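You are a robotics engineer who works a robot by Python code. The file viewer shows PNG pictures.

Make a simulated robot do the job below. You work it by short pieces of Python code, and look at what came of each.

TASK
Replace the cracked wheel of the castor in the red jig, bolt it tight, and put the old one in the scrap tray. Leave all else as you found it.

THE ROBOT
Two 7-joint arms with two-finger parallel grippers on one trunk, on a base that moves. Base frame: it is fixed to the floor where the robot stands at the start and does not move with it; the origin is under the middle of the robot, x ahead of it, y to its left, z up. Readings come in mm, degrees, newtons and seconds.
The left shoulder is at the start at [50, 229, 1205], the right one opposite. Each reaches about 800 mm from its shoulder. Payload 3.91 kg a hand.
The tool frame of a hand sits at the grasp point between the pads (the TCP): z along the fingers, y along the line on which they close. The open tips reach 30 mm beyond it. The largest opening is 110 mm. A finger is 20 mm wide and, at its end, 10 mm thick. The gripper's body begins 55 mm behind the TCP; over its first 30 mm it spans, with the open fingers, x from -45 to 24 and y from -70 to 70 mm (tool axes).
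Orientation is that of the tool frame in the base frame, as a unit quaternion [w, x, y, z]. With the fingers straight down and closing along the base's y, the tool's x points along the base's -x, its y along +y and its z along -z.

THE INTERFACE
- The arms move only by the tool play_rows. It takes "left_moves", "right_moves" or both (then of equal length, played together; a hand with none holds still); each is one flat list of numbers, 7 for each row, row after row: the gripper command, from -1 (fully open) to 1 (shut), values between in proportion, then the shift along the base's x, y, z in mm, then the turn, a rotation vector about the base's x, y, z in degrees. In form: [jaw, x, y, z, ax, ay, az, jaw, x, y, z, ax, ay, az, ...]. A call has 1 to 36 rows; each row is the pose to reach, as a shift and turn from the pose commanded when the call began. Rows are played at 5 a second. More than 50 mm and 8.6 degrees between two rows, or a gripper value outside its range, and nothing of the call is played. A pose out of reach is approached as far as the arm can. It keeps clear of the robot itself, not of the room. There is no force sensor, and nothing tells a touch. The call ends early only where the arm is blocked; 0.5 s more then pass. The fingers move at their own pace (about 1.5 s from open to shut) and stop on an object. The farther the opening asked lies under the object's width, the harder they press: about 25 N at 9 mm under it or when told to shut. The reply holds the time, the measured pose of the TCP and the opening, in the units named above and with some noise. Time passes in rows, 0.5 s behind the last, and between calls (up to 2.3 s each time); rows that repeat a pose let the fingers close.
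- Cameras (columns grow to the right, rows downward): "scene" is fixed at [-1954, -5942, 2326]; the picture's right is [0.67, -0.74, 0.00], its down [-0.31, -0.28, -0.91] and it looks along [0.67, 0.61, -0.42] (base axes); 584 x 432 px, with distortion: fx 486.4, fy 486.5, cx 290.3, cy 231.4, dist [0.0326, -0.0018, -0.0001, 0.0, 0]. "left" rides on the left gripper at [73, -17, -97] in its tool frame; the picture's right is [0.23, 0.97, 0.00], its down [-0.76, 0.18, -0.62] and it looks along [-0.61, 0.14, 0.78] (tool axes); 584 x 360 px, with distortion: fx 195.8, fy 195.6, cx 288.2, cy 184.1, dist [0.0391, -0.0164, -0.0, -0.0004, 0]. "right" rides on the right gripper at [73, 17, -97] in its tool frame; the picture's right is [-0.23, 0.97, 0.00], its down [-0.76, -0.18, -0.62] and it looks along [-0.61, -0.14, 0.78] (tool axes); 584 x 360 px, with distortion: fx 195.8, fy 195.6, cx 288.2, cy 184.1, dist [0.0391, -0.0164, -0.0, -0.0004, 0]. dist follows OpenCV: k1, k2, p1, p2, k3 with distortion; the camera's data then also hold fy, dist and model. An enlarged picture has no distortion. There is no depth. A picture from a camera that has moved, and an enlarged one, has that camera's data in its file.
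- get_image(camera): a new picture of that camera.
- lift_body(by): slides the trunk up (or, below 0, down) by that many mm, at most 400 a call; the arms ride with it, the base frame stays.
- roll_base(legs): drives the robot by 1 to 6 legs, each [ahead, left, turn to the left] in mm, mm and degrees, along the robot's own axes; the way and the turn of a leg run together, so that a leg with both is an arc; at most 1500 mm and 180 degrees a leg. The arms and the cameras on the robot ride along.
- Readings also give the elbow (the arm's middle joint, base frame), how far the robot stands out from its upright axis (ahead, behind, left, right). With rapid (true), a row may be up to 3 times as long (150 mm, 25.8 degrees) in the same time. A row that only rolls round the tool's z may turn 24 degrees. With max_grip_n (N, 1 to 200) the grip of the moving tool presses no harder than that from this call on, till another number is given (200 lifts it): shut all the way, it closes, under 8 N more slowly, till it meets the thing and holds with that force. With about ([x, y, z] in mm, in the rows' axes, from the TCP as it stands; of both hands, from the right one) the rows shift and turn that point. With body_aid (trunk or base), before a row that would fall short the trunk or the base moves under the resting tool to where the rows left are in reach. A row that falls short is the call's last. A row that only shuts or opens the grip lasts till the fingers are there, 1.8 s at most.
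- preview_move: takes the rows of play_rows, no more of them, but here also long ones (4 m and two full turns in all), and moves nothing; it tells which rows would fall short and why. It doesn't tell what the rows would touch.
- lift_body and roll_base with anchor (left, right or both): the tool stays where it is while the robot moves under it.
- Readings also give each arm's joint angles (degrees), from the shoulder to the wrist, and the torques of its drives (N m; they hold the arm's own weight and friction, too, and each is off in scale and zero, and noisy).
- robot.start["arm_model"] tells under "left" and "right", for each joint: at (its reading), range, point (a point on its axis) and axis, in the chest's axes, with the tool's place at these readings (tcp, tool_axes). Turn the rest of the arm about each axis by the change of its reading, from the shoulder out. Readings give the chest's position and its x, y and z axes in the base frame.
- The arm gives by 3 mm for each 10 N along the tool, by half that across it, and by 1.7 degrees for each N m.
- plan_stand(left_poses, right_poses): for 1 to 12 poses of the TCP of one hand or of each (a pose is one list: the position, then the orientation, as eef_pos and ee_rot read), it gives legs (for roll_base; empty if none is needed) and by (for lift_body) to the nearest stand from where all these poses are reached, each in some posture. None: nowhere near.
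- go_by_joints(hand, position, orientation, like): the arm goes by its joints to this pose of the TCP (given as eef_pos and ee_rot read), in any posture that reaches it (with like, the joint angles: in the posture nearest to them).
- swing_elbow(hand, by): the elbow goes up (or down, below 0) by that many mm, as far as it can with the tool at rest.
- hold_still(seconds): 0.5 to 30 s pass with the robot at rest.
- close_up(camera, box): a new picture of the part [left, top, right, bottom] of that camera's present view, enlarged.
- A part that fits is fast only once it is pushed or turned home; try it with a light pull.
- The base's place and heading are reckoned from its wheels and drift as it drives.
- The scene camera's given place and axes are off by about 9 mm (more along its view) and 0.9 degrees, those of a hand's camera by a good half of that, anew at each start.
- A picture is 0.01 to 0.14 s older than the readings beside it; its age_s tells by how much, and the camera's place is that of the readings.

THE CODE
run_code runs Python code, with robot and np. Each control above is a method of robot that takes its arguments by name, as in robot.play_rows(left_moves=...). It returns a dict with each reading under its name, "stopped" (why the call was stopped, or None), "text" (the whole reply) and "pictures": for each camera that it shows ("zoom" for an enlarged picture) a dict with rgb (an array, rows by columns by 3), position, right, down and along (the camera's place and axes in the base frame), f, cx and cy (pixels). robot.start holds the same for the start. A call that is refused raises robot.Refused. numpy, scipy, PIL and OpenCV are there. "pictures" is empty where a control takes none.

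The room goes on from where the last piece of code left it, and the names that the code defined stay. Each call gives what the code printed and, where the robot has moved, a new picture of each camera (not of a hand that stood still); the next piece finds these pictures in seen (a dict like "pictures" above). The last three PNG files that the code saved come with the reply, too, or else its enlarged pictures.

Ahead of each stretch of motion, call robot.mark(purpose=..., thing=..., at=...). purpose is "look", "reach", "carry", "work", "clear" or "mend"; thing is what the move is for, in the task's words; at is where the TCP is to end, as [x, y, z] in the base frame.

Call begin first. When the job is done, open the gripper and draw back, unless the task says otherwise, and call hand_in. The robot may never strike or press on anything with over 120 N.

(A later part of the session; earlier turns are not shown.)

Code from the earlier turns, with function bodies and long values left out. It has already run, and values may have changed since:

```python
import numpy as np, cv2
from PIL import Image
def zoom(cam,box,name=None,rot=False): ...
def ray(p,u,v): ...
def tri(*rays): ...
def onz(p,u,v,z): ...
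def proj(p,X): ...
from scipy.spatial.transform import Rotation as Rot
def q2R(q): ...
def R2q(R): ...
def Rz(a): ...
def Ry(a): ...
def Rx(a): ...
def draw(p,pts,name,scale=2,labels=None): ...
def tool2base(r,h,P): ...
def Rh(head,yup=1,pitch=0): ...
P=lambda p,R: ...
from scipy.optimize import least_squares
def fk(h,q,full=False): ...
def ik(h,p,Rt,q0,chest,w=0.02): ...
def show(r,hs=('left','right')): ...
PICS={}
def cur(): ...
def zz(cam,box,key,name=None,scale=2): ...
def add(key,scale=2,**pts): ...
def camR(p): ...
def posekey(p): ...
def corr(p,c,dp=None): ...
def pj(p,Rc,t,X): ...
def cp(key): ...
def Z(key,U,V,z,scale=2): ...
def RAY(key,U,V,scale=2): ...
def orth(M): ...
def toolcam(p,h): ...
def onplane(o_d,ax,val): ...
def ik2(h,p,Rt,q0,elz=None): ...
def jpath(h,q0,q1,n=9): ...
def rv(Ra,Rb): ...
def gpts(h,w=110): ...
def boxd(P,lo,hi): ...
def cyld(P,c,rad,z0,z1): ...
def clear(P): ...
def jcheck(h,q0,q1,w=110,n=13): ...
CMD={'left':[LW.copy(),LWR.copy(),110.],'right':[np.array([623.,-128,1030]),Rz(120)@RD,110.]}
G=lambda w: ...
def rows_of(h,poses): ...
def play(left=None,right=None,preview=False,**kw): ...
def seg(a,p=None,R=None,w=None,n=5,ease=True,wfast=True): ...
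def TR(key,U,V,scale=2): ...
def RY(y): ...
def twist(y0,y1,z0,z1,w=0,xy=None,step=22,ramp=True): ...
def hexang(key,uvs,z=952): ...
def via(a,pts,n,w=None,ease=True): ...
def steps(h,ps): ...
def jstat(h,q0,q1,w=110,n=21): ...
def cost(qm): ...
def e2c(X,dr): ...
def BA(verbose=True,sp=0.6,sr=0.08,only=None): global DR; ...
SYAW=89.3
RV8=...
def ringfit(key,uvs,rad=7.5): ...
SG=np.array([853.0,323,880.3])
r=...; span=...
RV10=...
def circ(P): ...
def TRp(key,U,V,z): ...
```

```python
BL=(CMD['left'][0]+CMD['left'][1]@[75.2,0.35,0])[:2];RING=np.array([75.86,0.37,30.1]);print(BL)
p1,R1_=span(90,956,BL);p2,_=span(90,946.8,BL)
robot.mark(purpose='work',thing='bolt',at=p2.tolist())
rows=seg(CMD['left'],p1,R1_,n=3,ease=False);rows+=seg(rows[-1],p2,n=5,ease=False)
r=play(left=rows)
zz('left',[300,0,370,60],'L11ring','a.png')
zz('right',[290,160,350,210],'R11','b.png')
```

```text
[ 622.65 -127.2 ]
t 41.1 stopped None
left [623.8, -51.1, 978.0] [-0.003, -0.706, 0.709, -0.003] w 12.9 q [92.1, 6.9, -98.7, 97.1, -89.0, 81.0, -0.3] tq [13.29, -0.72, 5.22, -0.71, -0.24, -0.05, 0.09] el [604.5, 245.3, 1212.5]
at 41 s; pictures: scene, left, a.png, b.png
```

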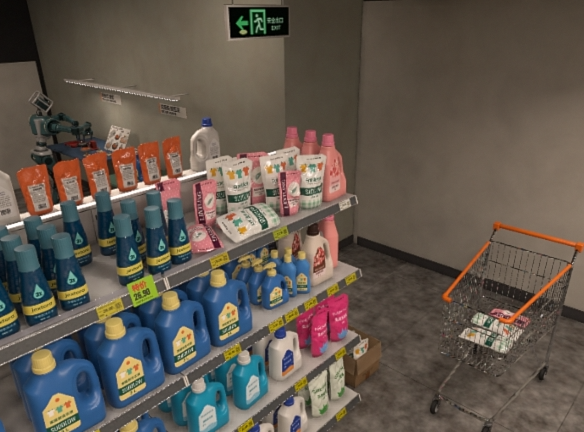

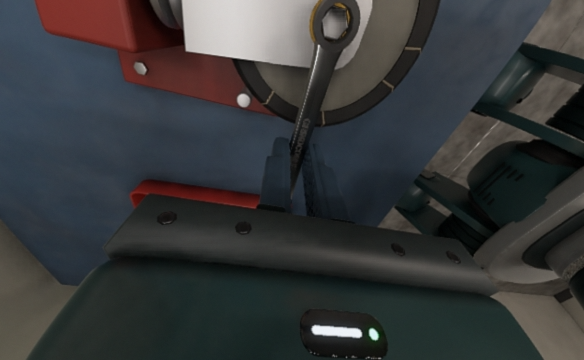

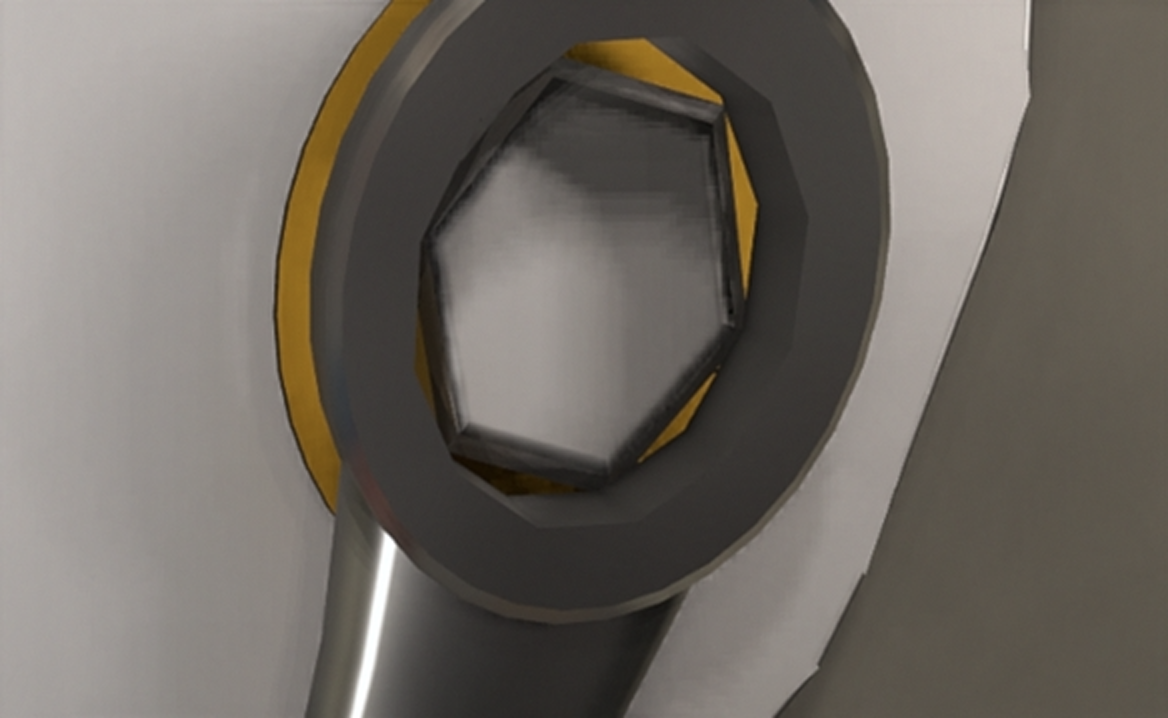

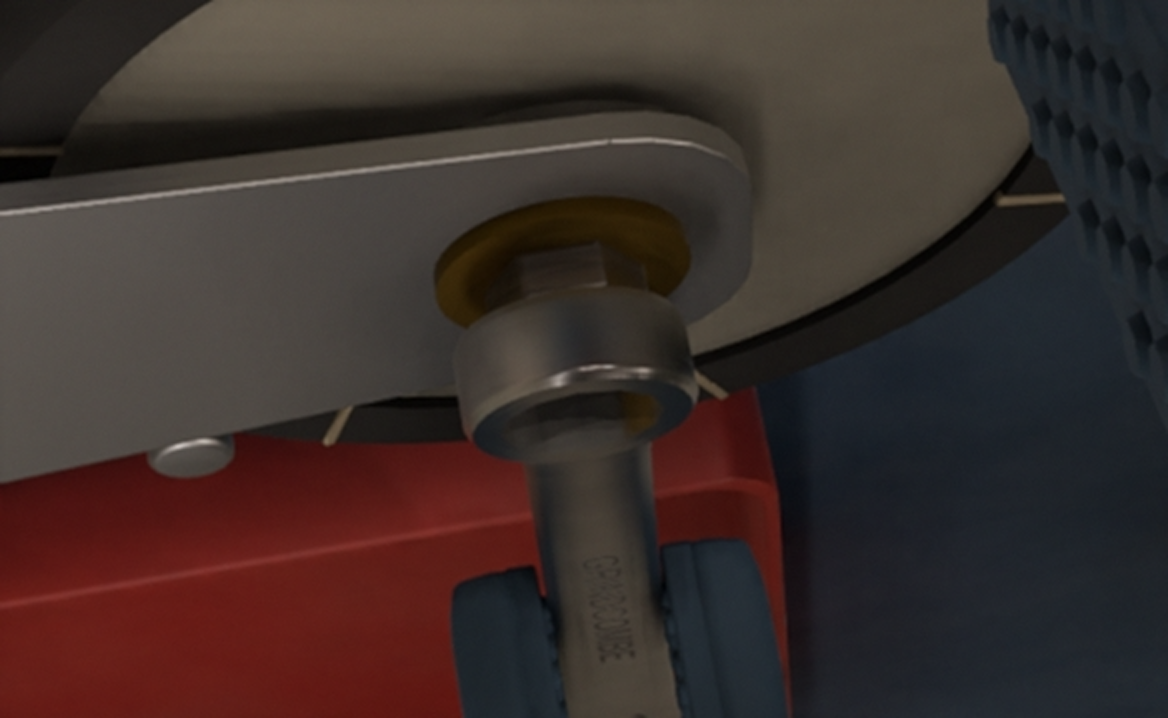

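```python
def enh(key,name,g=0.6,scale=2,lo=0,hi=255):
    im=PICS[key]['rgb'].astype(float);im=np.clip((im-lo)/(hi-lo),0,1)**g*255
    Image.fromarray(cv2.resize(im.astype(np.uint8),None,fx=scale,fy=scale,interpolation=cv2.INTER_CUBIC)).save(name)
enh('L11ring','a.png',0.9,2,20,130)
zz('right',[303,172,337,202],'R11b');enh('R11b','b.png',0.7)
print(r['text'])
```

```text
time: 41.1
left_eef_pos: [623.8, -51.1, 978.0]
left_ee_rot: [-0.003, -0.706, 0.709, -0.003]
left_width: 12.9
left_joint angles: [92.1, 6.9, -98.7, 97.1, -89.0, 81.0, -0.3]
left_joint torques: [13.29, -0.72, 5.22, -0.71, -0.24, -0.05, 0.09]
left_elbow: [604.5, 245.3, 1212.5]
right_eef_pos: [641.1, -254.7, 1015.4]
right_ee_rot: [-0.153, 0.691, -0.69, -0.152]
right_width: 79.6
right_joint angles: [76.9, 72.8, -78.1, 114.6, -74.7, 74.8, 129.0]
right_joint torques: [8.59, 1.61, 5.95, 0.48, 0.35, -0.17, 0.04]
right_elbow: [404.7, -520.7, 1183.8]
left joints allow a turn about the tool's z of: [170.0, -170.0]
trunk travel left (down, up): [-425.0, 78.0]
robot x, y, heading: [247.0, -1.5, 0.1]
stands out: [453.0, 295.0, 297.0, 584.0]
chest position: [243.3, -1.2, 1204.1]
chest axes: [[1.0, 0.0016, 0.0001], [-0.0016, 1.0, -0.0002], [-0.0001, 0.0002, 1.0]]
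at 41 s; pictures: a.png, b.png
```

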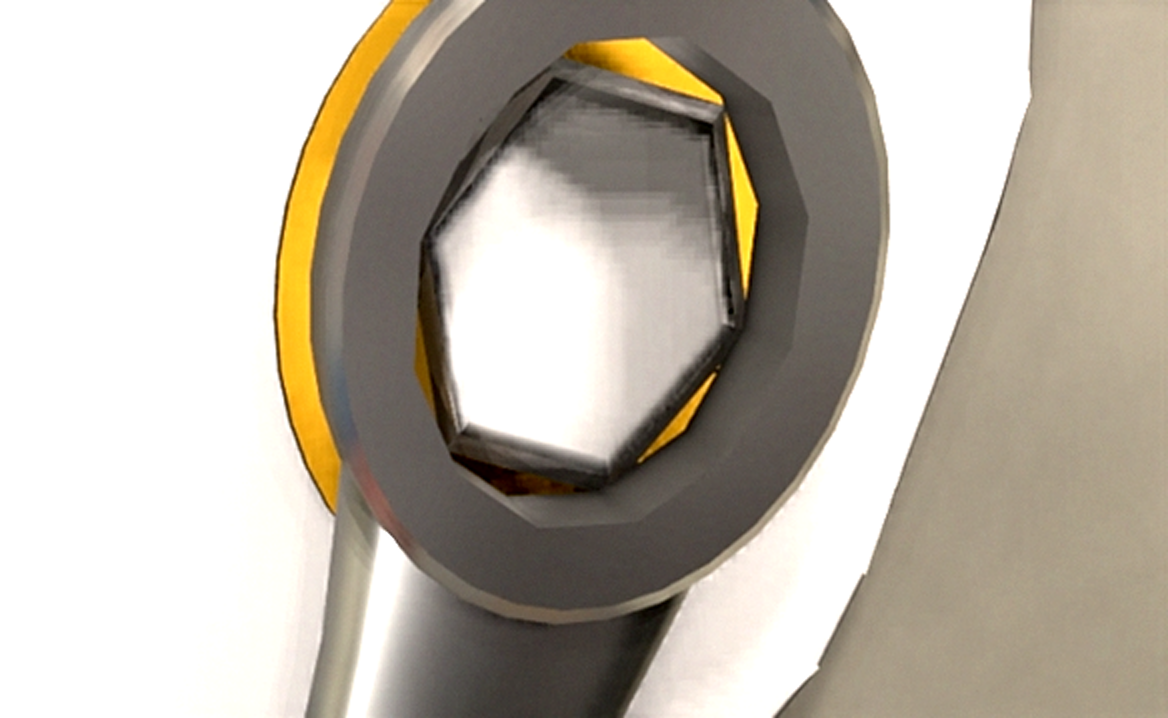

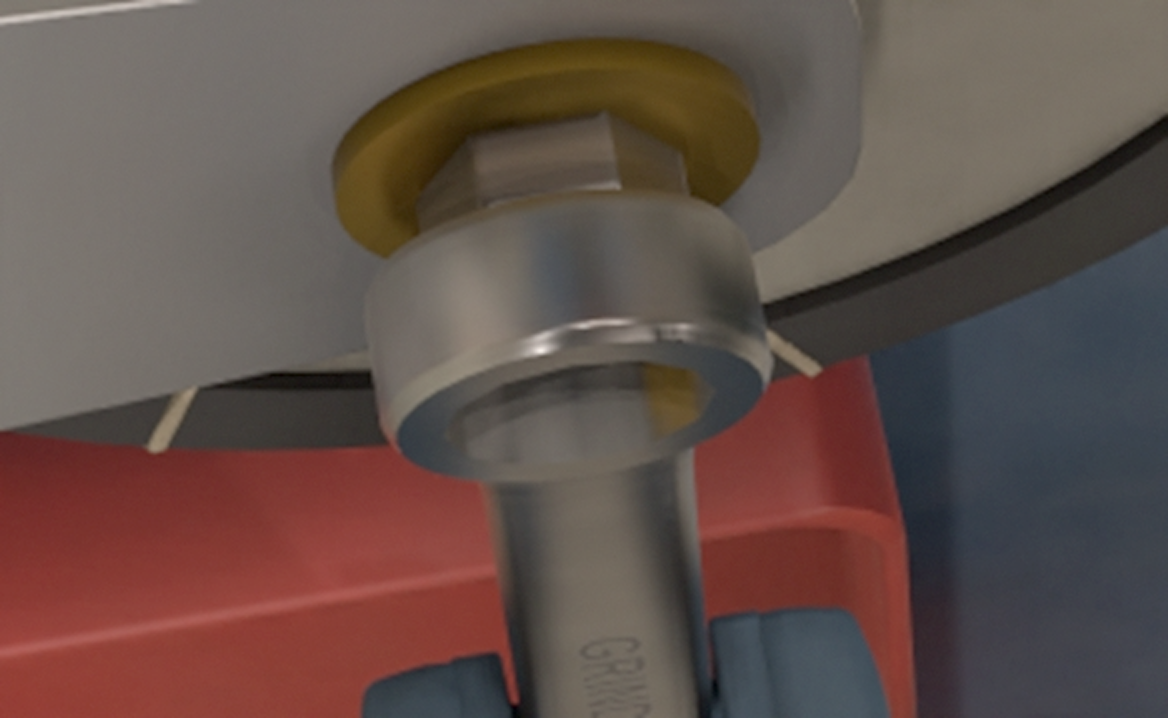

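```python
def fitpts(key,model,uvs,x0,free):
    tc=toolcam(PICS[key],PICS[key]['cam']);x0=np.array(x0,float)
    def f(y):
        x=x0.copy();x[free]=y;Rr=Rot.from_rotvec(np.radians(x[3:6])).as_matrix()
        return np.ravel([(proj(tc,x[:3]+Rr@np.array(m))+.5)*2-.5-uv for m,uv in zip(model,uvs)])
    s=least_squares(f,x0[free]);x=x0.copy();x[free]=s.x;return x.round(2),round(float(np.sqrt(np.mean(s.fun**2))),1)
dv=lambda i,z,r=7.5:[r*np.cos(np.radians(30*i)),r*np.sin(np.radians(30*i)),z]
top={-1:(581,42),0:(686,37),1:(771,100),2:(808,217),3:(794,348),4:(734,455),5:(642,519),6:(540,527),7:(458,470),8:(414,364),9:(421,242)}
bot={0:(645,38),1:(722,95),2:(759,205),4:(686,430),6:(507,494)}
print('ring (bottom centre)',fitpts('L11ring',[dv(i,-8) for i in top]+[dv(i,0) for i in bot],list(top.values())+list(bot.values()),[75.8,0.4,25,0,0,0],[0,1,2,3,4,5]))
hx={-1:(558,80),1:(713,123),3:(727,322),5:(608,462),7:(466,424),9:(437,242)}
for z in (25,25.6,26.2):
  print('hex',fitpts('L11ring',[dv(i,0,6.55) for i in hx],list(hx.values()),[75.8,0.4,z,0,0,0],[0,1,5]))
W=[(274,300),(283,200),(312,110),(350,48),(390,2),(285,410),(310,475),(335,512)]
print([np.linalg.norm(TRp('L11ring',*uv,31.2)[:2]-[75.8,0.5]).round(2) for uv in W])
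```

```text
ring (bottom centre) (array([76.01,  0.16, 25.74,  0.61,  3.44, -0.64]), 2.2)
hex (array([76.  ,  0.51, 25.  ,  0.  ,  0.  , -0.88]), 5.0)
hex (array([76.03,  0.62, 25.6 ,  0.  ,  0.  , -0.88]), 4.4)
hex (array([76.06,  0.73, 26.2 ,  0.  ,  0.  , -0.88]), 3.9)
[np.float64(11.95), np.float64(12.11), np.float64(12.17), np.float64(12.04), np.float64(11.92), np.float64(11.97), np.float64(11.88), np.float64(11.73)]
at 41 s; pictures: none, as the robot has not moved
```

```python
enh('L7open','a.png',0.8,2,10,110)
for z in(856,857,858):
    a=[Z('L7open',*uv,z) for uv in[(469,527),(471,622),(580,529),(586,618),(525,509)]]
    d=a[3]-a[2];d=d/np.linalg.norm(d);n=np.array([d[1],-d[0],0]);print(z,a,'gap',(a[0]-a[2])@n,(a[1]-a[3])@n,'dir',np.degrees(np.arctan2(d[1],d[0])))
zz('right',[255,150,385,240],'R12');enh('R12','b.png',0.7)
zz('scene',[62,118,98,156],'S3');enh('S3','c.png',0.7)
```

```text
856 [array([859.9, 394.6, 856. ]), array([857.3, 408.1, 856. ]), array([847.2, 392.2, 856. ]), array([843.9, 404.5, 856. ]), array([854. , 390.8, 856. ])] gap 12.888112591489866 13.875156856858998 dir 105.01836063115095
857 [array([859.9, 394. , 857. ]), array([857.4, 407.3, 857. ]), array([847.3, 391.5, 857. ]), array([844.1, 403.8, 857. ]), array([854.1, 390.1, 857. ])] gap 12.823533684518862 13.752763852724508 dir 104.58294232948377
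858 [array([860. , 393.3, 858. ]), array([857.4, 406.6, 858. ]), array([847.5, 390.8, 858. ]), array([844.2, 403.1, 858. ]), array([854.2, 389.5, 858. ])] gap 12.720856880651732 13.65607543280328 dir 105.01836063115046
at 41 s; pictures: a.png, b.png, c.png
```

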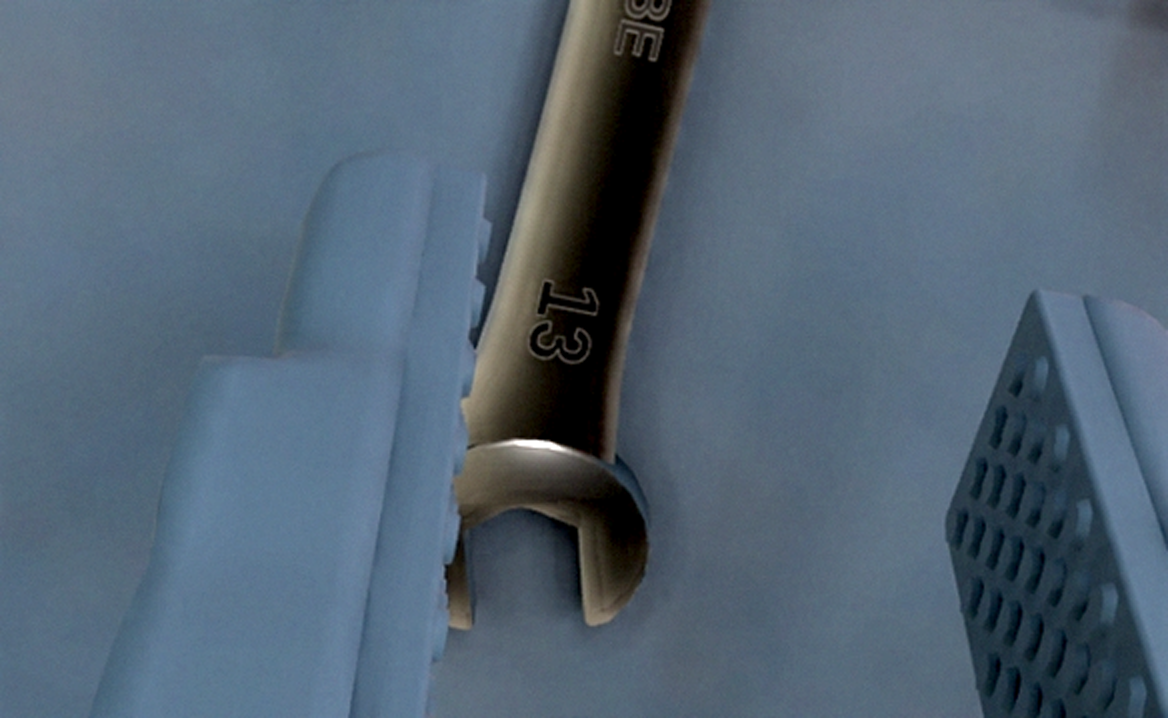

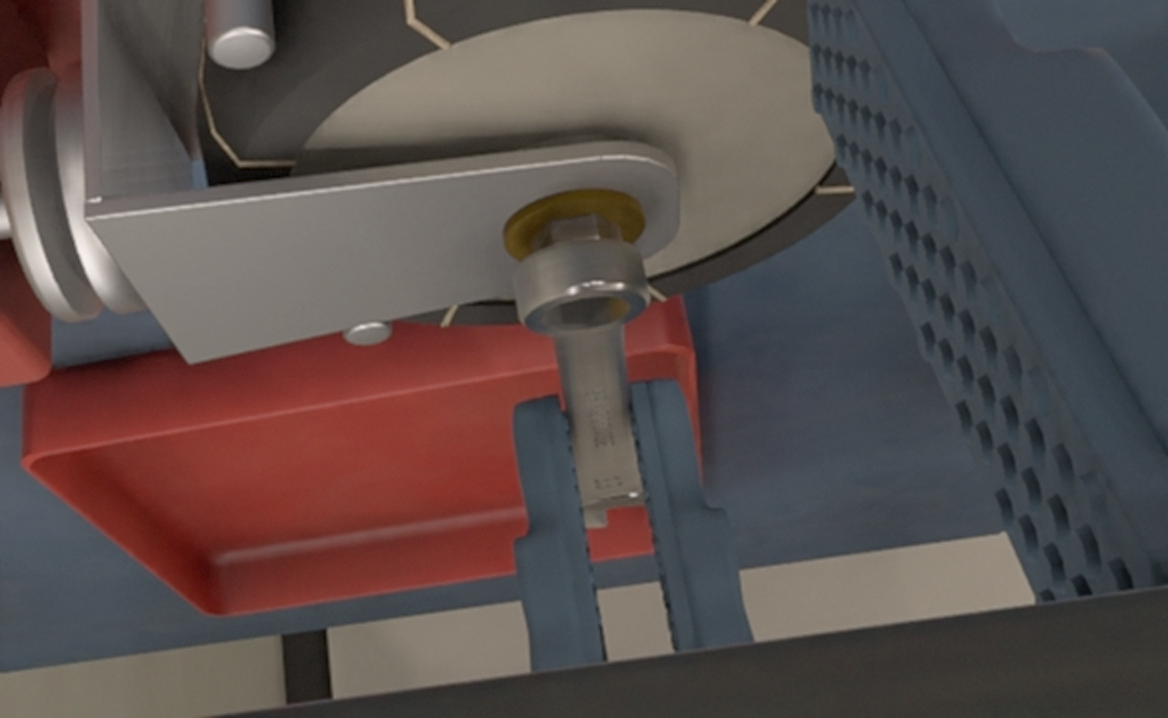

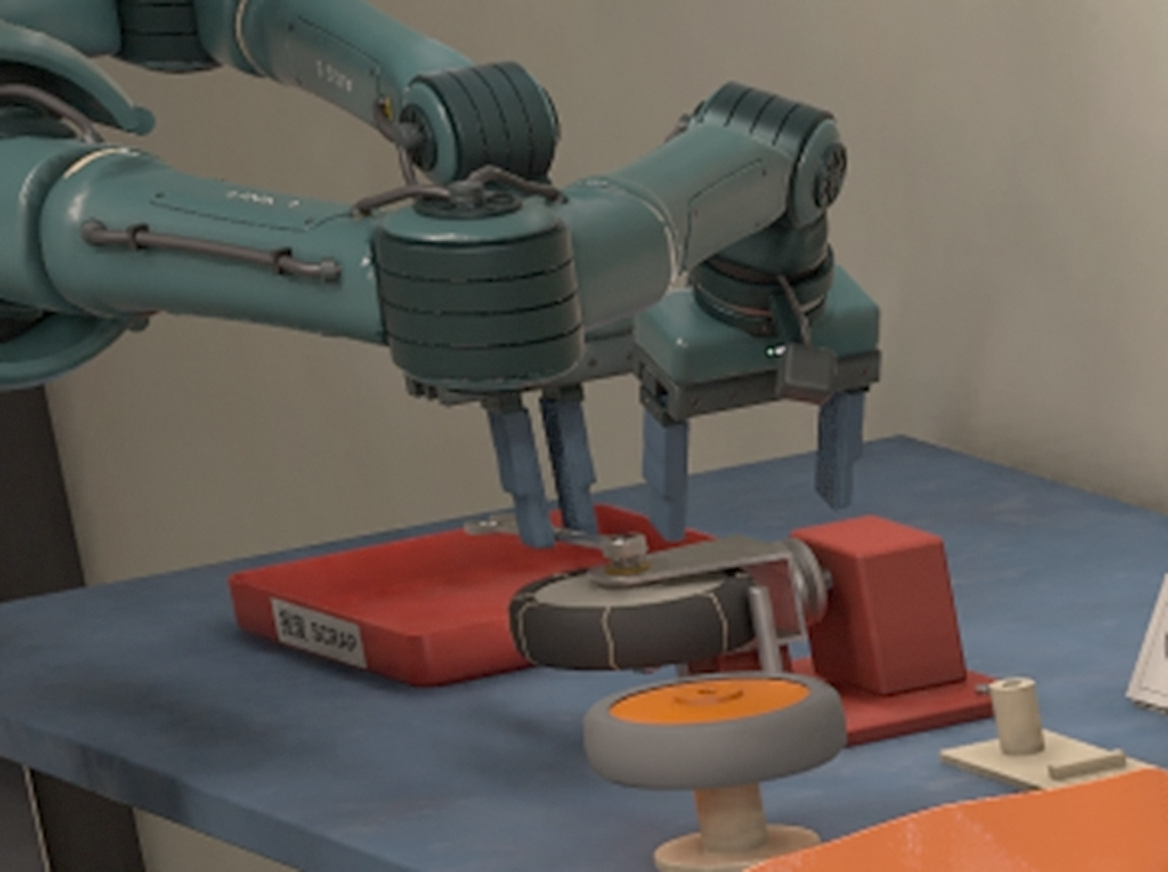

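```python
SPt=np.array([76.0,0.16,25.74]);SPR=Ry(3.44)
def span(phi,zring,xy):
    Rr=RY(phi)@SPR.T
    return [np.array([*xy,zring])-Rr@SPt,Rr,0]
c0=(CMD['left'][0]+CMD['left'][1]@SPt);print(c0)
BL=c0[:2]+[-0.4,0]
rows=seg(CMD['left'],*span(90,951.0,BL)[:2],n=2,ease=False)
for i in range(12):
    a=2*np.pi*i/6;rad=0.3+0.05*i
    rows.append(span(90+2.5*np.sin(2*np.pi*i/8),951.0-0.13*(i+1),BL+rad*np.array([np.cos(a),np.sin(a)])))
rows.append(span(90,949.4,BL))
robot.mark(purpose='work',thing='bolt',at=rows[-1][0].tolist())
r=play(left=rows)
zz('left',[300,0,370,60],'L13ring');enh('L13ring','a.png',0.9,2,10,200)
zz('right',[303,172,337,202],'R13');enh('R13','b.png',0.7)
```

```text
[ 622.86 -127.34  951.16]
t 44.6 stopped None
left [622.6, -53.2, 979.3] [0.019, -0.707, 0.707, 0.021] w 12.8 q [92.8, 4.3, -99.2, 94.8, -87.8, 84.0, 0.0] tq [14.67, -0.9, 5.38, -1.14, -0.51, -0.08, 0.14] el [603.1, 233.7, 1217.1]
at 45 s; pictures: scene, left, a.png, b.png
```

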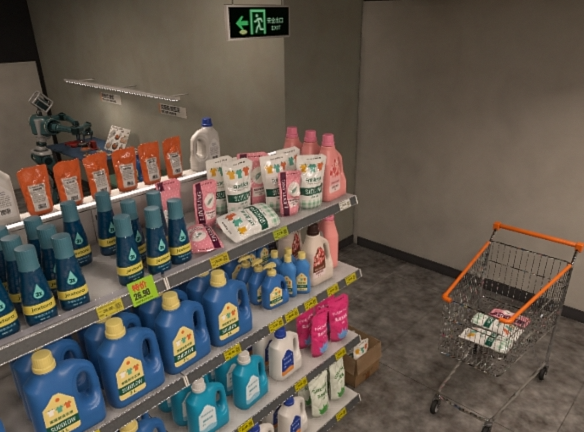

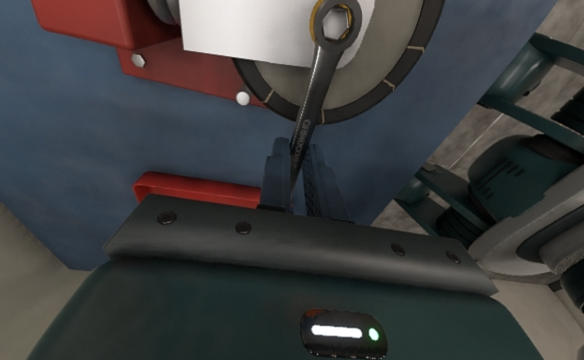

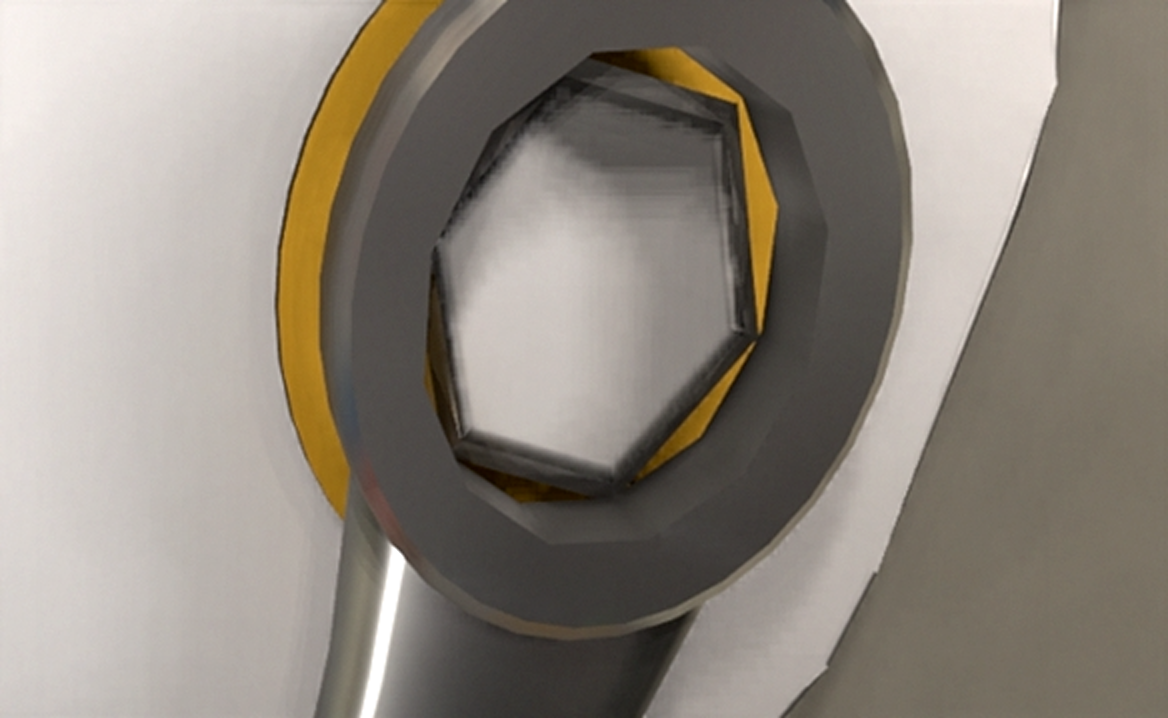

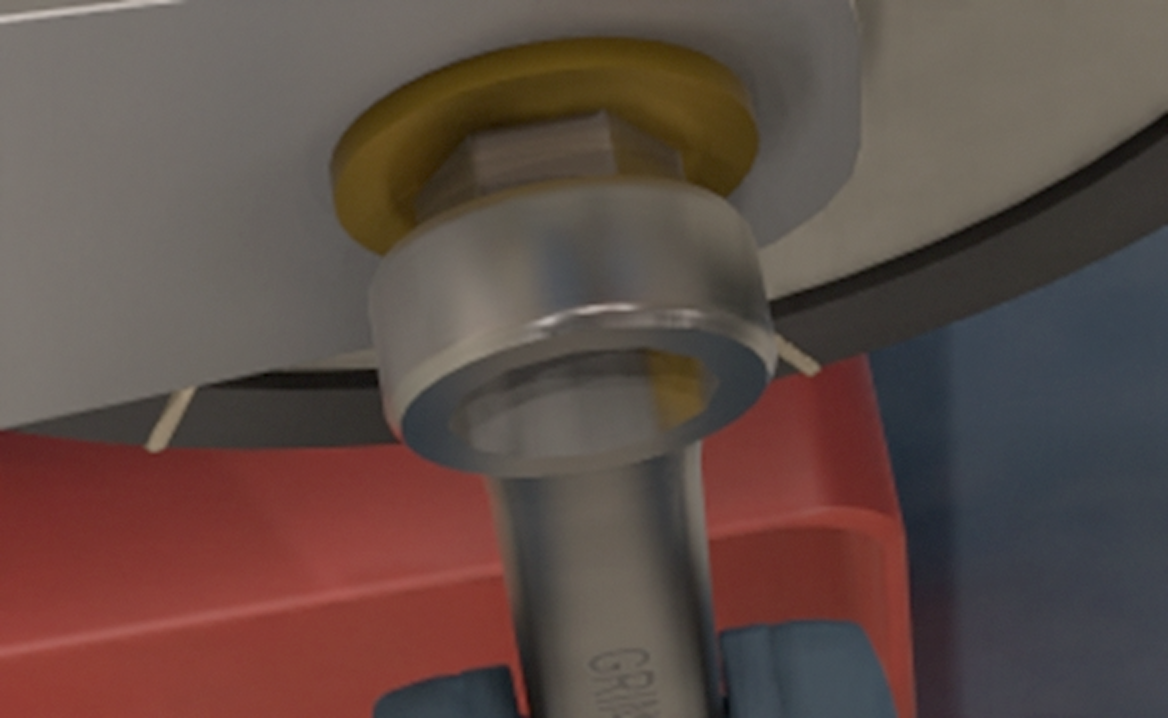

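```python
top={-1:(593,53),0:(700,48),1:(790,111),2:(828,229),3:(813,362),4:(753,470),6:(553,544),7:(468,486),8:(423,378),9:(431,252),10:(491,133)}
bot={0:(678,47),1:(741,102),2:(779,207),3:(764,333),4:(704,435),6:(523,502)}
x,e=fitpts('L13ring',[dv(i,-8) for i in top]+[dv(i,0) for i in bot],list(top.values())+list(bot.values()),[75.8,0.4,25,0,0,0],[0,1,2,3,4,5]);print(x,e)
tilt=np.degrees(np.arctan2(30.1-x[2],75.9));print('tilt',tilt)
SPR=Ry(tilt);SPt=np.array([x[0],x[1],x[2]]);JAWt=SPt+SPR@[-150.3,0.3,-4];print(JAWt)
def jaw(psi,pos):
    Rr=RY(psi-15.0)@SPR.T
    return [np.array(pos,float)-Rr@JAWt,Rr,0]
u=lambda a:np.array([np.cos(np.radians(a)),np.sin(np.radians(a)),0])
BL3=np.array([622.5,-127.3,949.8])
pe=jaw(-60,BL3-24*u(-60)+[0,0,5]);print(pe[0])
a=CMD['left'];n=23;rows=[]
for i in range(1,n+1):
    s=i/n;sy=np.clip((i-1)/(n-2),0,1);sy=0.8*sy+0.2*(3*sy*sy-2*sy**3)
    p=a[0]+(pe[0]-a[0])*s;p[2]+=18*min(1,i/2.5,(n-i)/4)
    rows.append([p,RY(90-165*sy)@SPR.T,0])
print(steps('left',rows));t=play(left=rows,preview=True)
print([ (round((p+R_@JAWt)[2]),round((p+R_@SPt)[2])) for p,R_,w in rows[::3]])
```

```text
[75.91  0.63 23.91 -0.76  5.17 -0.71] 4.1
tilt 4.662420231117093
[-74.21778377   0.93        32.14034266]
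[589.78010686 -32.78094047 980.80120939]
(np.float64(7.4), np.float64(8.6))
every row is in reach
[(961, 957), (972, 968), (972, 968), (972, 968), (972, 968), (972, 968), (973, 969), (959, 955)]
at 45 s; pictures: scene
```

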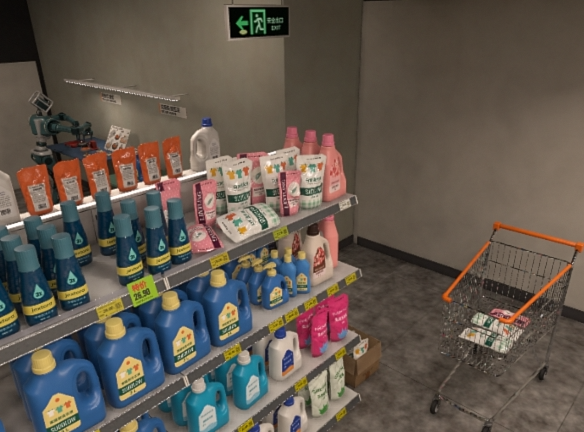

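```python
n=24;rows=[]
for i in range(1,n+1):
    s=i/n;sy=np.clip((i-1)/(n-2),0,1);sy=0.8*sy+0.2*(3*sy*sy-2*sy**3)
    p=a[0]+(pe[0]-a[0])*s;p[2]+=18*min(1,i/2.5,(n-i)/4)
    rows.append([p,RY(90-165*sy)@SPR.T,0])
robot.mark(purpose='mend',thing='spanner',at=pe[0].tolist())
r=play(left=rows)
zz('right',[295,165,365,220],'R14');enh('R14','a.png',0.7)
zz('left',[240,130,330,230],'L14');enh('L14','b.png',0.7)
```

```text
t 49.8 stopped None
left [590.5, -32.3, 979.4] [0.032, 0.609, 0.792, -0.027] w 12.8 q [92.2, 13.0, -98.4, 109.6, -92.2, 77.4, -158.3] tq [13.13, -0.67, 5.7, -0.52, -0.2, -0.04, 0.09] el [596.7, 283.3, 1211.9]
at 50 s; pictures: scene, left, a.png, b.png
```

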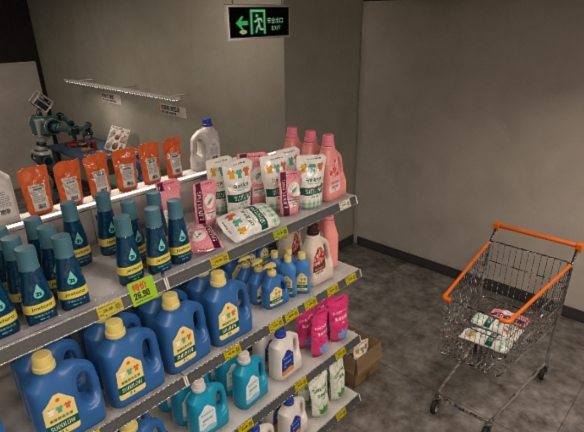

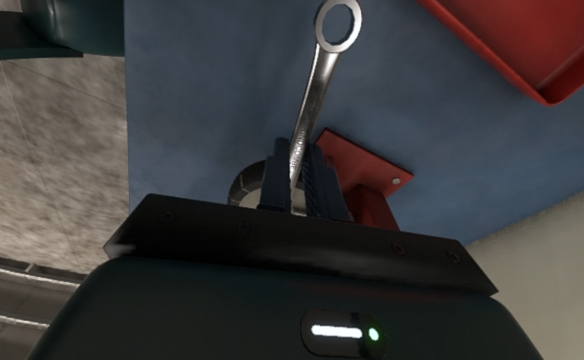

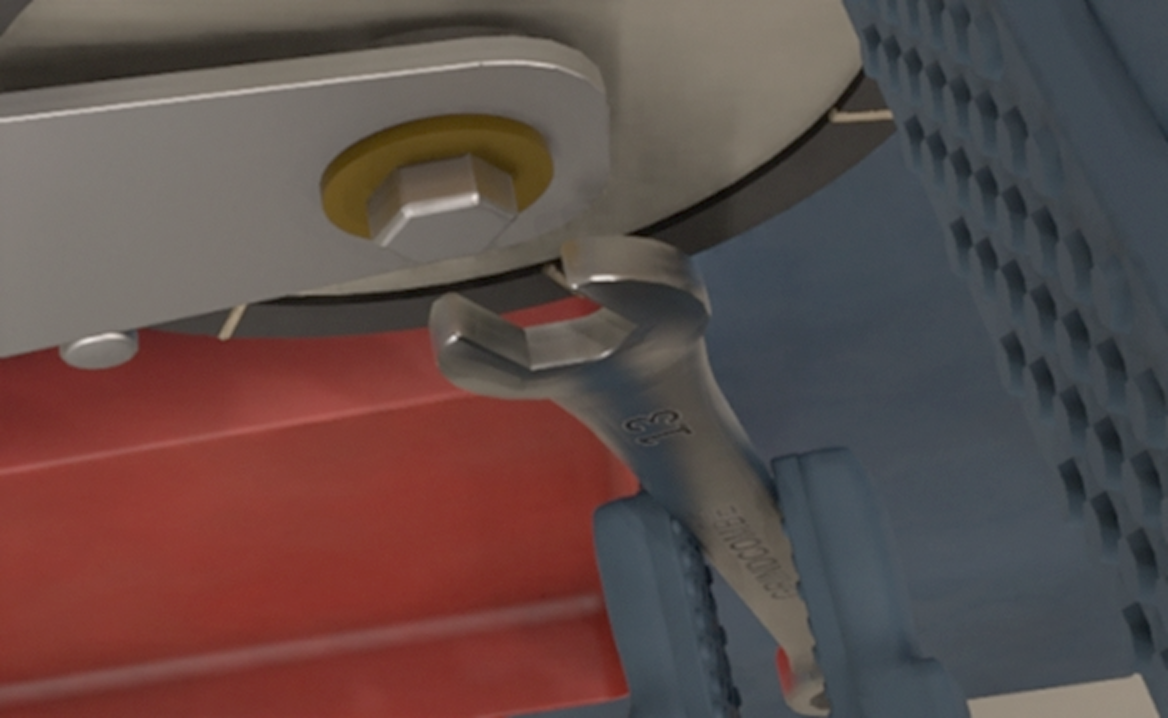

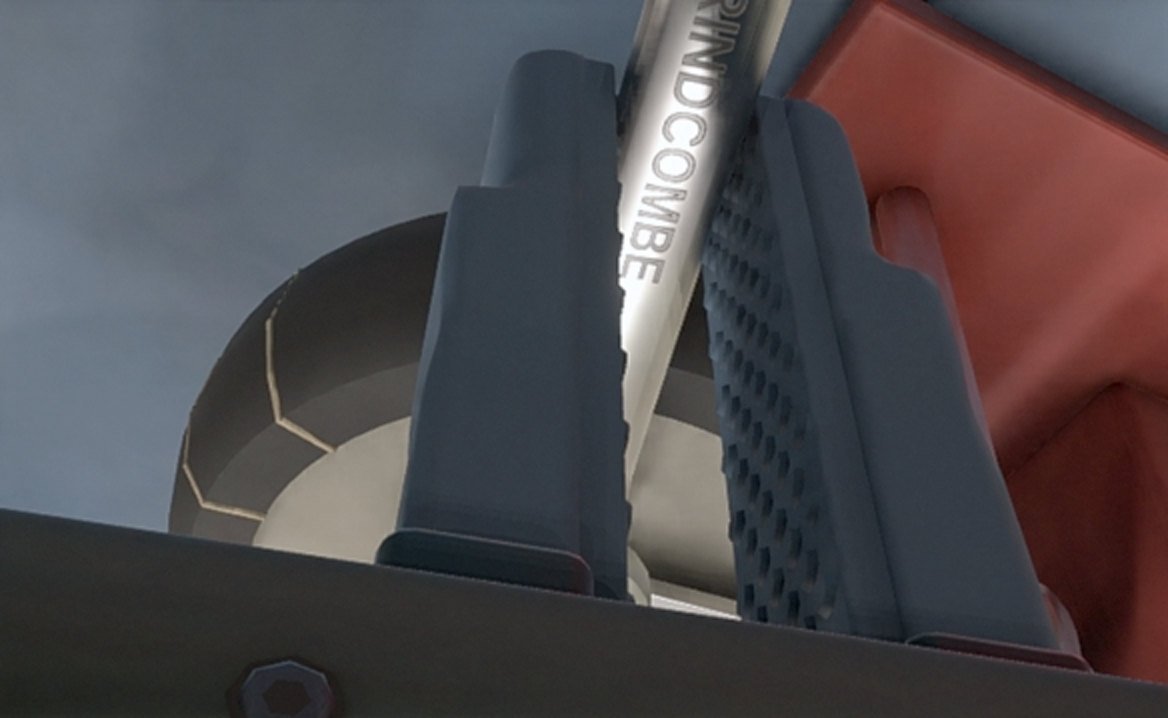

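```python
bc=Z('R14',445,229,951.9);print('bolt',bc)
print(hexang('R14',[(410,214),(478,203),(512,221),(478,254),(414,263),(377,243)],951.5))
for z in (956,957,958,959):
    Pj=np.array([Z('R14',*uv,z) for uv in[(460,338),(530,368),(605,356),(640,325),(572,285)]])-bc
    al=Pj@u(-60);la=Pj@u(30)
    print(z,'along',al.round(1),'lat',la.round(1))
print('thick',[ (z,Z('R14',524,328,z)) for z in (951,952,953)],Z('R14',530,368,958))
```

```text
bolt [ 622.3 -129.7  951.9]
(array([ 622.4, -128. ,  951.5]), np.float64(-2.0), array([6.4, 6.6, 6.9, 6.8, 6.7, 6.9]))
956 along [-15.6 -28.7 -32.8 -28.8 -14.1] lat [ 9.2  8.6  1.5 -5.2 -5.6]
957 along [-13.6 -26.5 -30.7 -26.7 -12.1] lat [ 8.1  7.5  0.5 -6.2 -6.5]
958 along [-11.6 -24.5 -28.5 -24.6 -10.2] lat [ 7.1  6.4 -0.5 -7.2 -7.5]
959 along [ -9.6 -22.4 -26.4 -22.6  -8.2] lat [ 5.9  5.3 -1.6 -8.1 -8.4]
thick [(951, array([ 615.2, -100.3,  951. ])), (952, array([ 615.3, -102.6,  952. ])), (953, array([ 615.4, -104.8,  953. ]))] [ 615.6 -105.3  958. ]
at 50 s; pictures: none, as the robot has not moved
```

```python
JB=BL3+[0,0,1.1]-0.9*u(30)   # commanded jaw centre that puts it round the head
rows=seg(CMD['left'],*jaw(-60,JB-21*u(-60))[:2],n=2,ease=False)
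rows+=seg(rows[-1],jaw(-60,JB-13*u(-60))[0],n=4,ease=False)
robot.mark(purpose='work',thing='bolt',at=rows[-1][0].tolist())
r=play(left=rows);print(CMD['left'][0])
zz('right',[302,166,347,204],'R15');enh('R15','a.png',0.7)
zz('left',[300,0,370,60],'L15ring');enh('L15ring','b.png',0.9,2,10,200)
```

```text
t 51.3 stopped None
left [592.6, -37.1, 976.8] [0.026, 0.611, 0.791, -0.024] w 12.7 q [91.7, 11.4, -98.6, 107.3, -91.9, 77.8, -159.4] tq [14.19, -2.22, 8.47, -3.05, -1.66, -2.12, 0.2] el [599.8, 270.8, 1207.9]
[594.500684   -42.75721992 976.90120939]
at 51 s; pictures: scene, left, a.png, b.png
```

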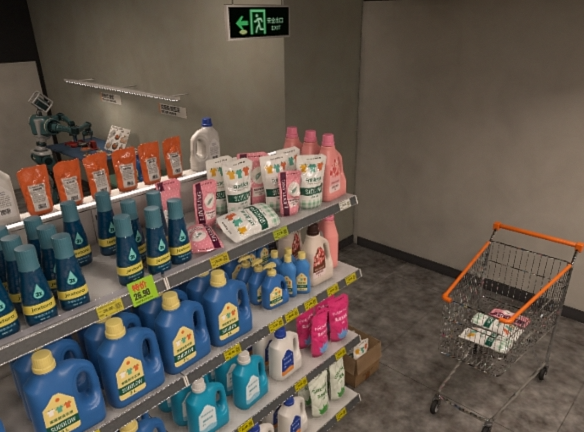

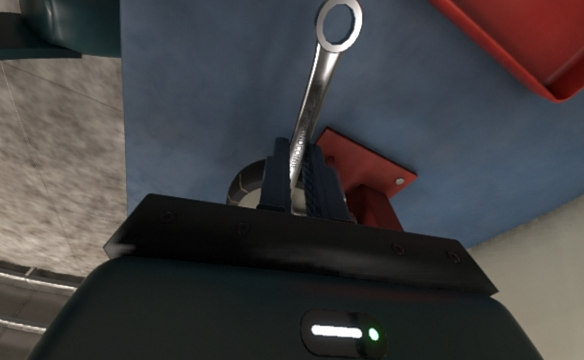

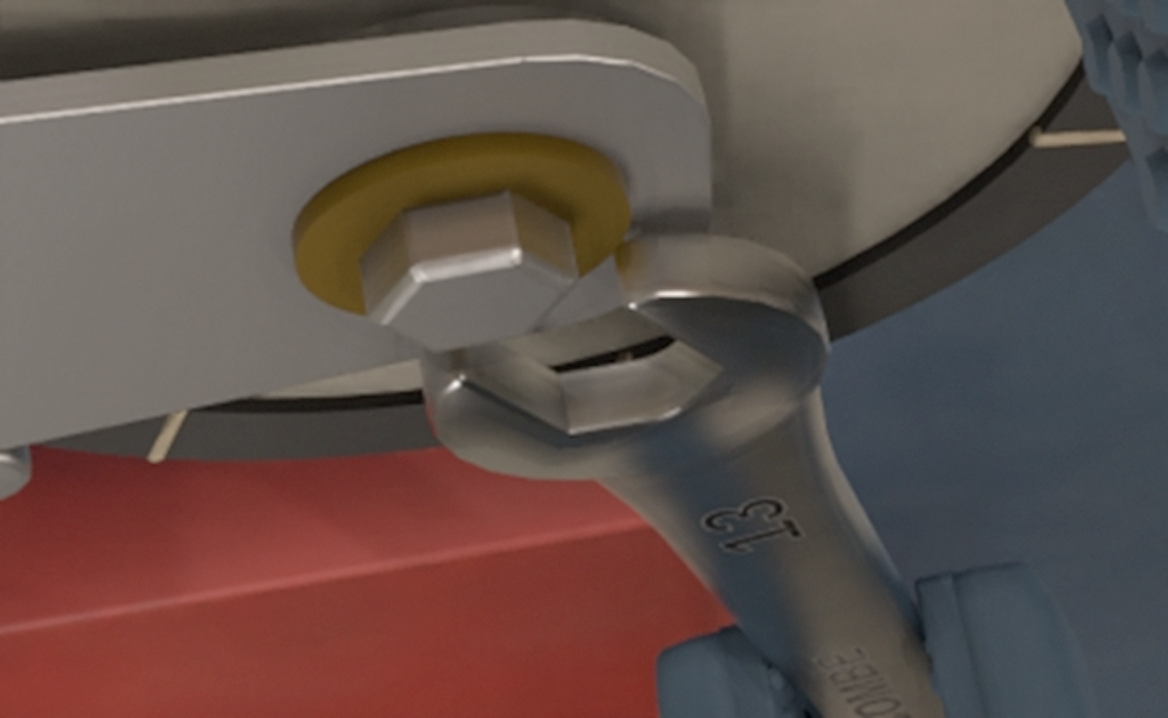

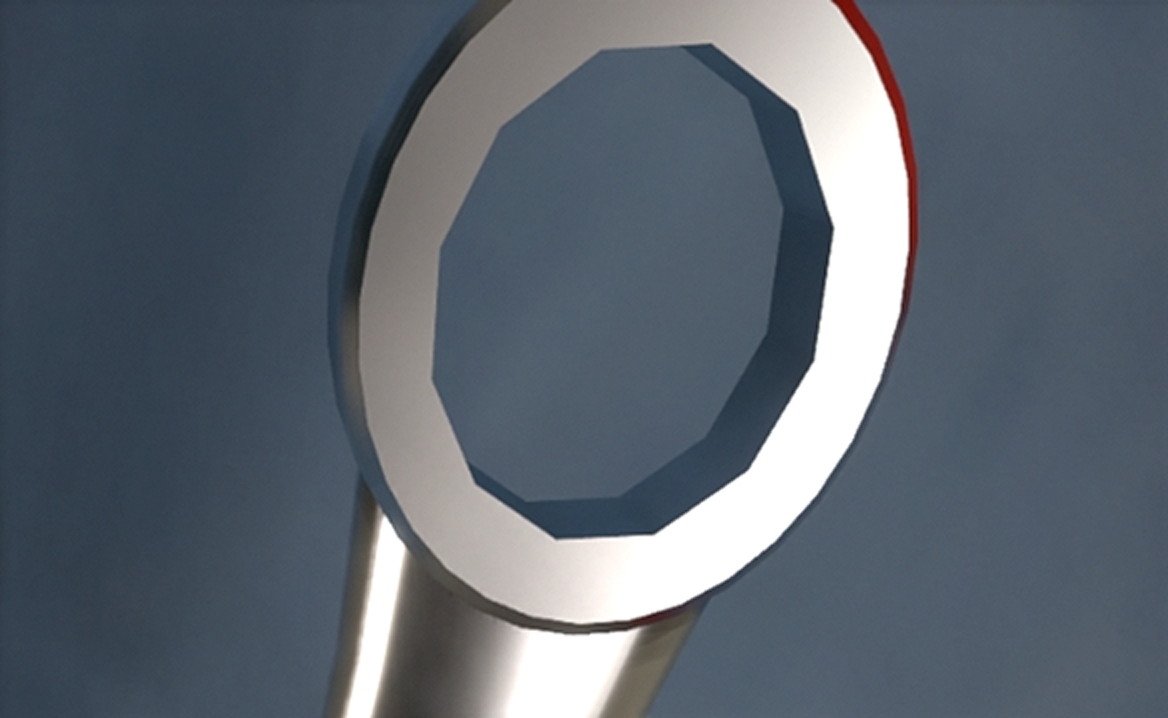

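```python
print(hexang('R15',[(413,274),(519,258),(578,281),(535,330),(427,349),(372,320)],951.2))
bc=hexang('R15',[(413,274),(519,258),(578,281),(535,330),(427,349),(372,320)],951.2)[0]
print('washer',[np.linalg.norm((Z('R15',*uv,946.3)-bc)[:2]).round(1) for uv in[(298,258),(330,300),(628,215),(600,265),(480,160)]])
for z in (950,951,952,953):
    Pj=np.array([Z('R15',*uv,z) for uv in[(462,378),(571,432),(676,413),(724,368),(634,305)]])-bc
    print(z,'along',(Pj@u(-60)).round(1),'lat',(Pj@u(30)).round(1))
for z in (945,946,947,948):
    Pj=np.array([Z('R15',*uv,z) for uv in[(558,373),(660,354),(622,243)]])-bc
    print('bottom',z,'along',(Pj@u(-60)).round(1),'lat',(Pj@u(30)).round(1))
zz('right',[312,174,334,192],'R15b');enh('R15b','a.png',0.7)
zz('scene',[72,134,86,146],'S4');enh('S4','b.png',0.7)
```

```text
(array([ 623.5, -126.5,  951.2]), np.float64(1.1), array([7.1, 6.6, 7.4, 7.2, 7.2, 7.3]))
washer [np.float64(11.9), np.float64(11.5), np.float64(11.8), np.float64(11.9), np.float64(11.8)]
950 along [-11.6 -26.5 -30.3 -26.3 -11.8] lat [ 8.7  8.5  1.3 -5.2 -6.3]
951 along [ -9.8 -24.6 -28.3 -24.5 -10. ] lat [ 7.6  7.5  0.3 -6.2 -7.1]
952 along [ -8.  -22.6 -26.3 -22.6  -8.1] lat [ 6.6  6.4 -0.6 -7.1 -8.1]
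953 along [ -6.2 -20.7 -24.4 -20.6  -6.4] lat [ 5.5  5.4 -1.6 -8.  -9. ]
bottom 945 along [-26.1 -29.8 -11.6] lat [ 8.4  1.4 -6.5]
bottom 946 along [-24.2 -27.9  -9.9] lat [ 7.4  0.4 -7.3]
bottom 947 along [-22.4 -26.   -8.1] lat [ 6.5 -0.5 -8.2]
bottom 948 along [-20.6 -24.1  -6.4] lat [ 5.4 -1.4 -9. ]
at 51 s; pictures: a.png, b.png
```

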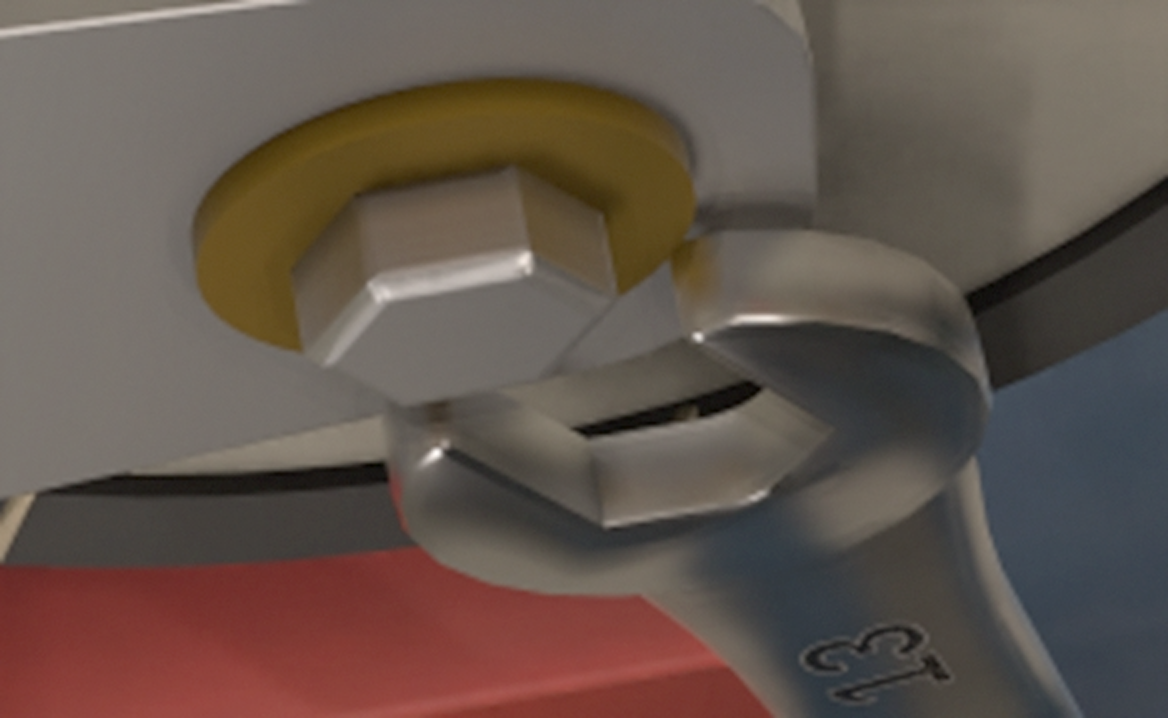

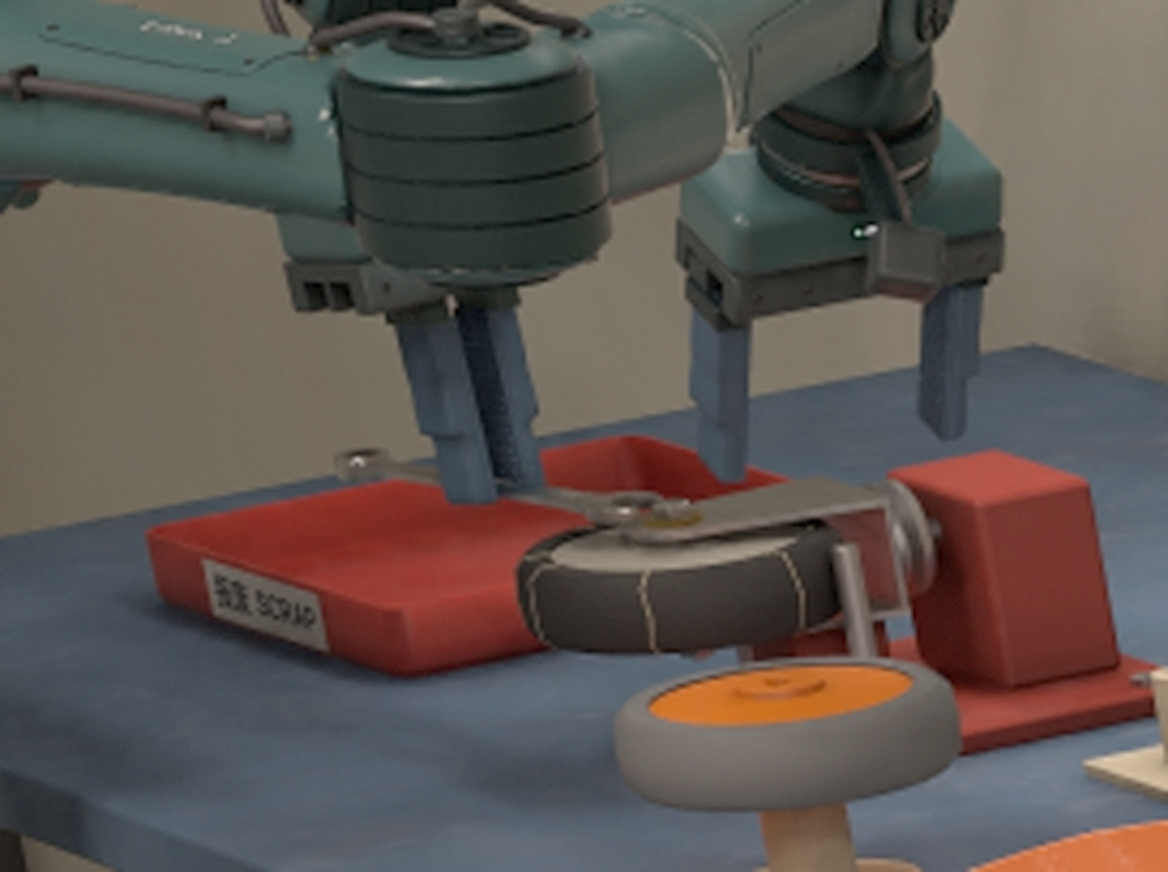

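```python
JB=JB+[0,0,1.7]
rows=[jaw(-60,JB-18*u(-60)-[0,0,1.7]),jaw(-60,JB-23*u(-60)-[0,0,1.2]),jaw(-60,JB-23*u(-60))]
rows+=seg(rows[-1],jaw(-60,JB-12*u(-60))[0],n=4,ease=False)
robot.mark(purpose='mend',thing='bolt',at=rows[-1][0].tolist())
r=play(left=rows);print(CMD['left'][0])
zz('right',[302,166,347,204],'R16');enh('R16','a.png',0.7)
```

```text
t 53.0 stopped None
left [593.7, -42.0, 978.6] [0.031, 0.61, 0.791, -0.027] w 12.7 q [91.8, 11.1, -98.2, 106.9, -92.0, 77.5, -159.4] tq [14.09, -0.38, 6.52, -1.85, -0.74, -0.31, 0.18] el [600.9, 271.4, 1207.6]
[595.000684   -43.62324532 978.60120939]
at 53 s; pictures: scene, left, a.png
```

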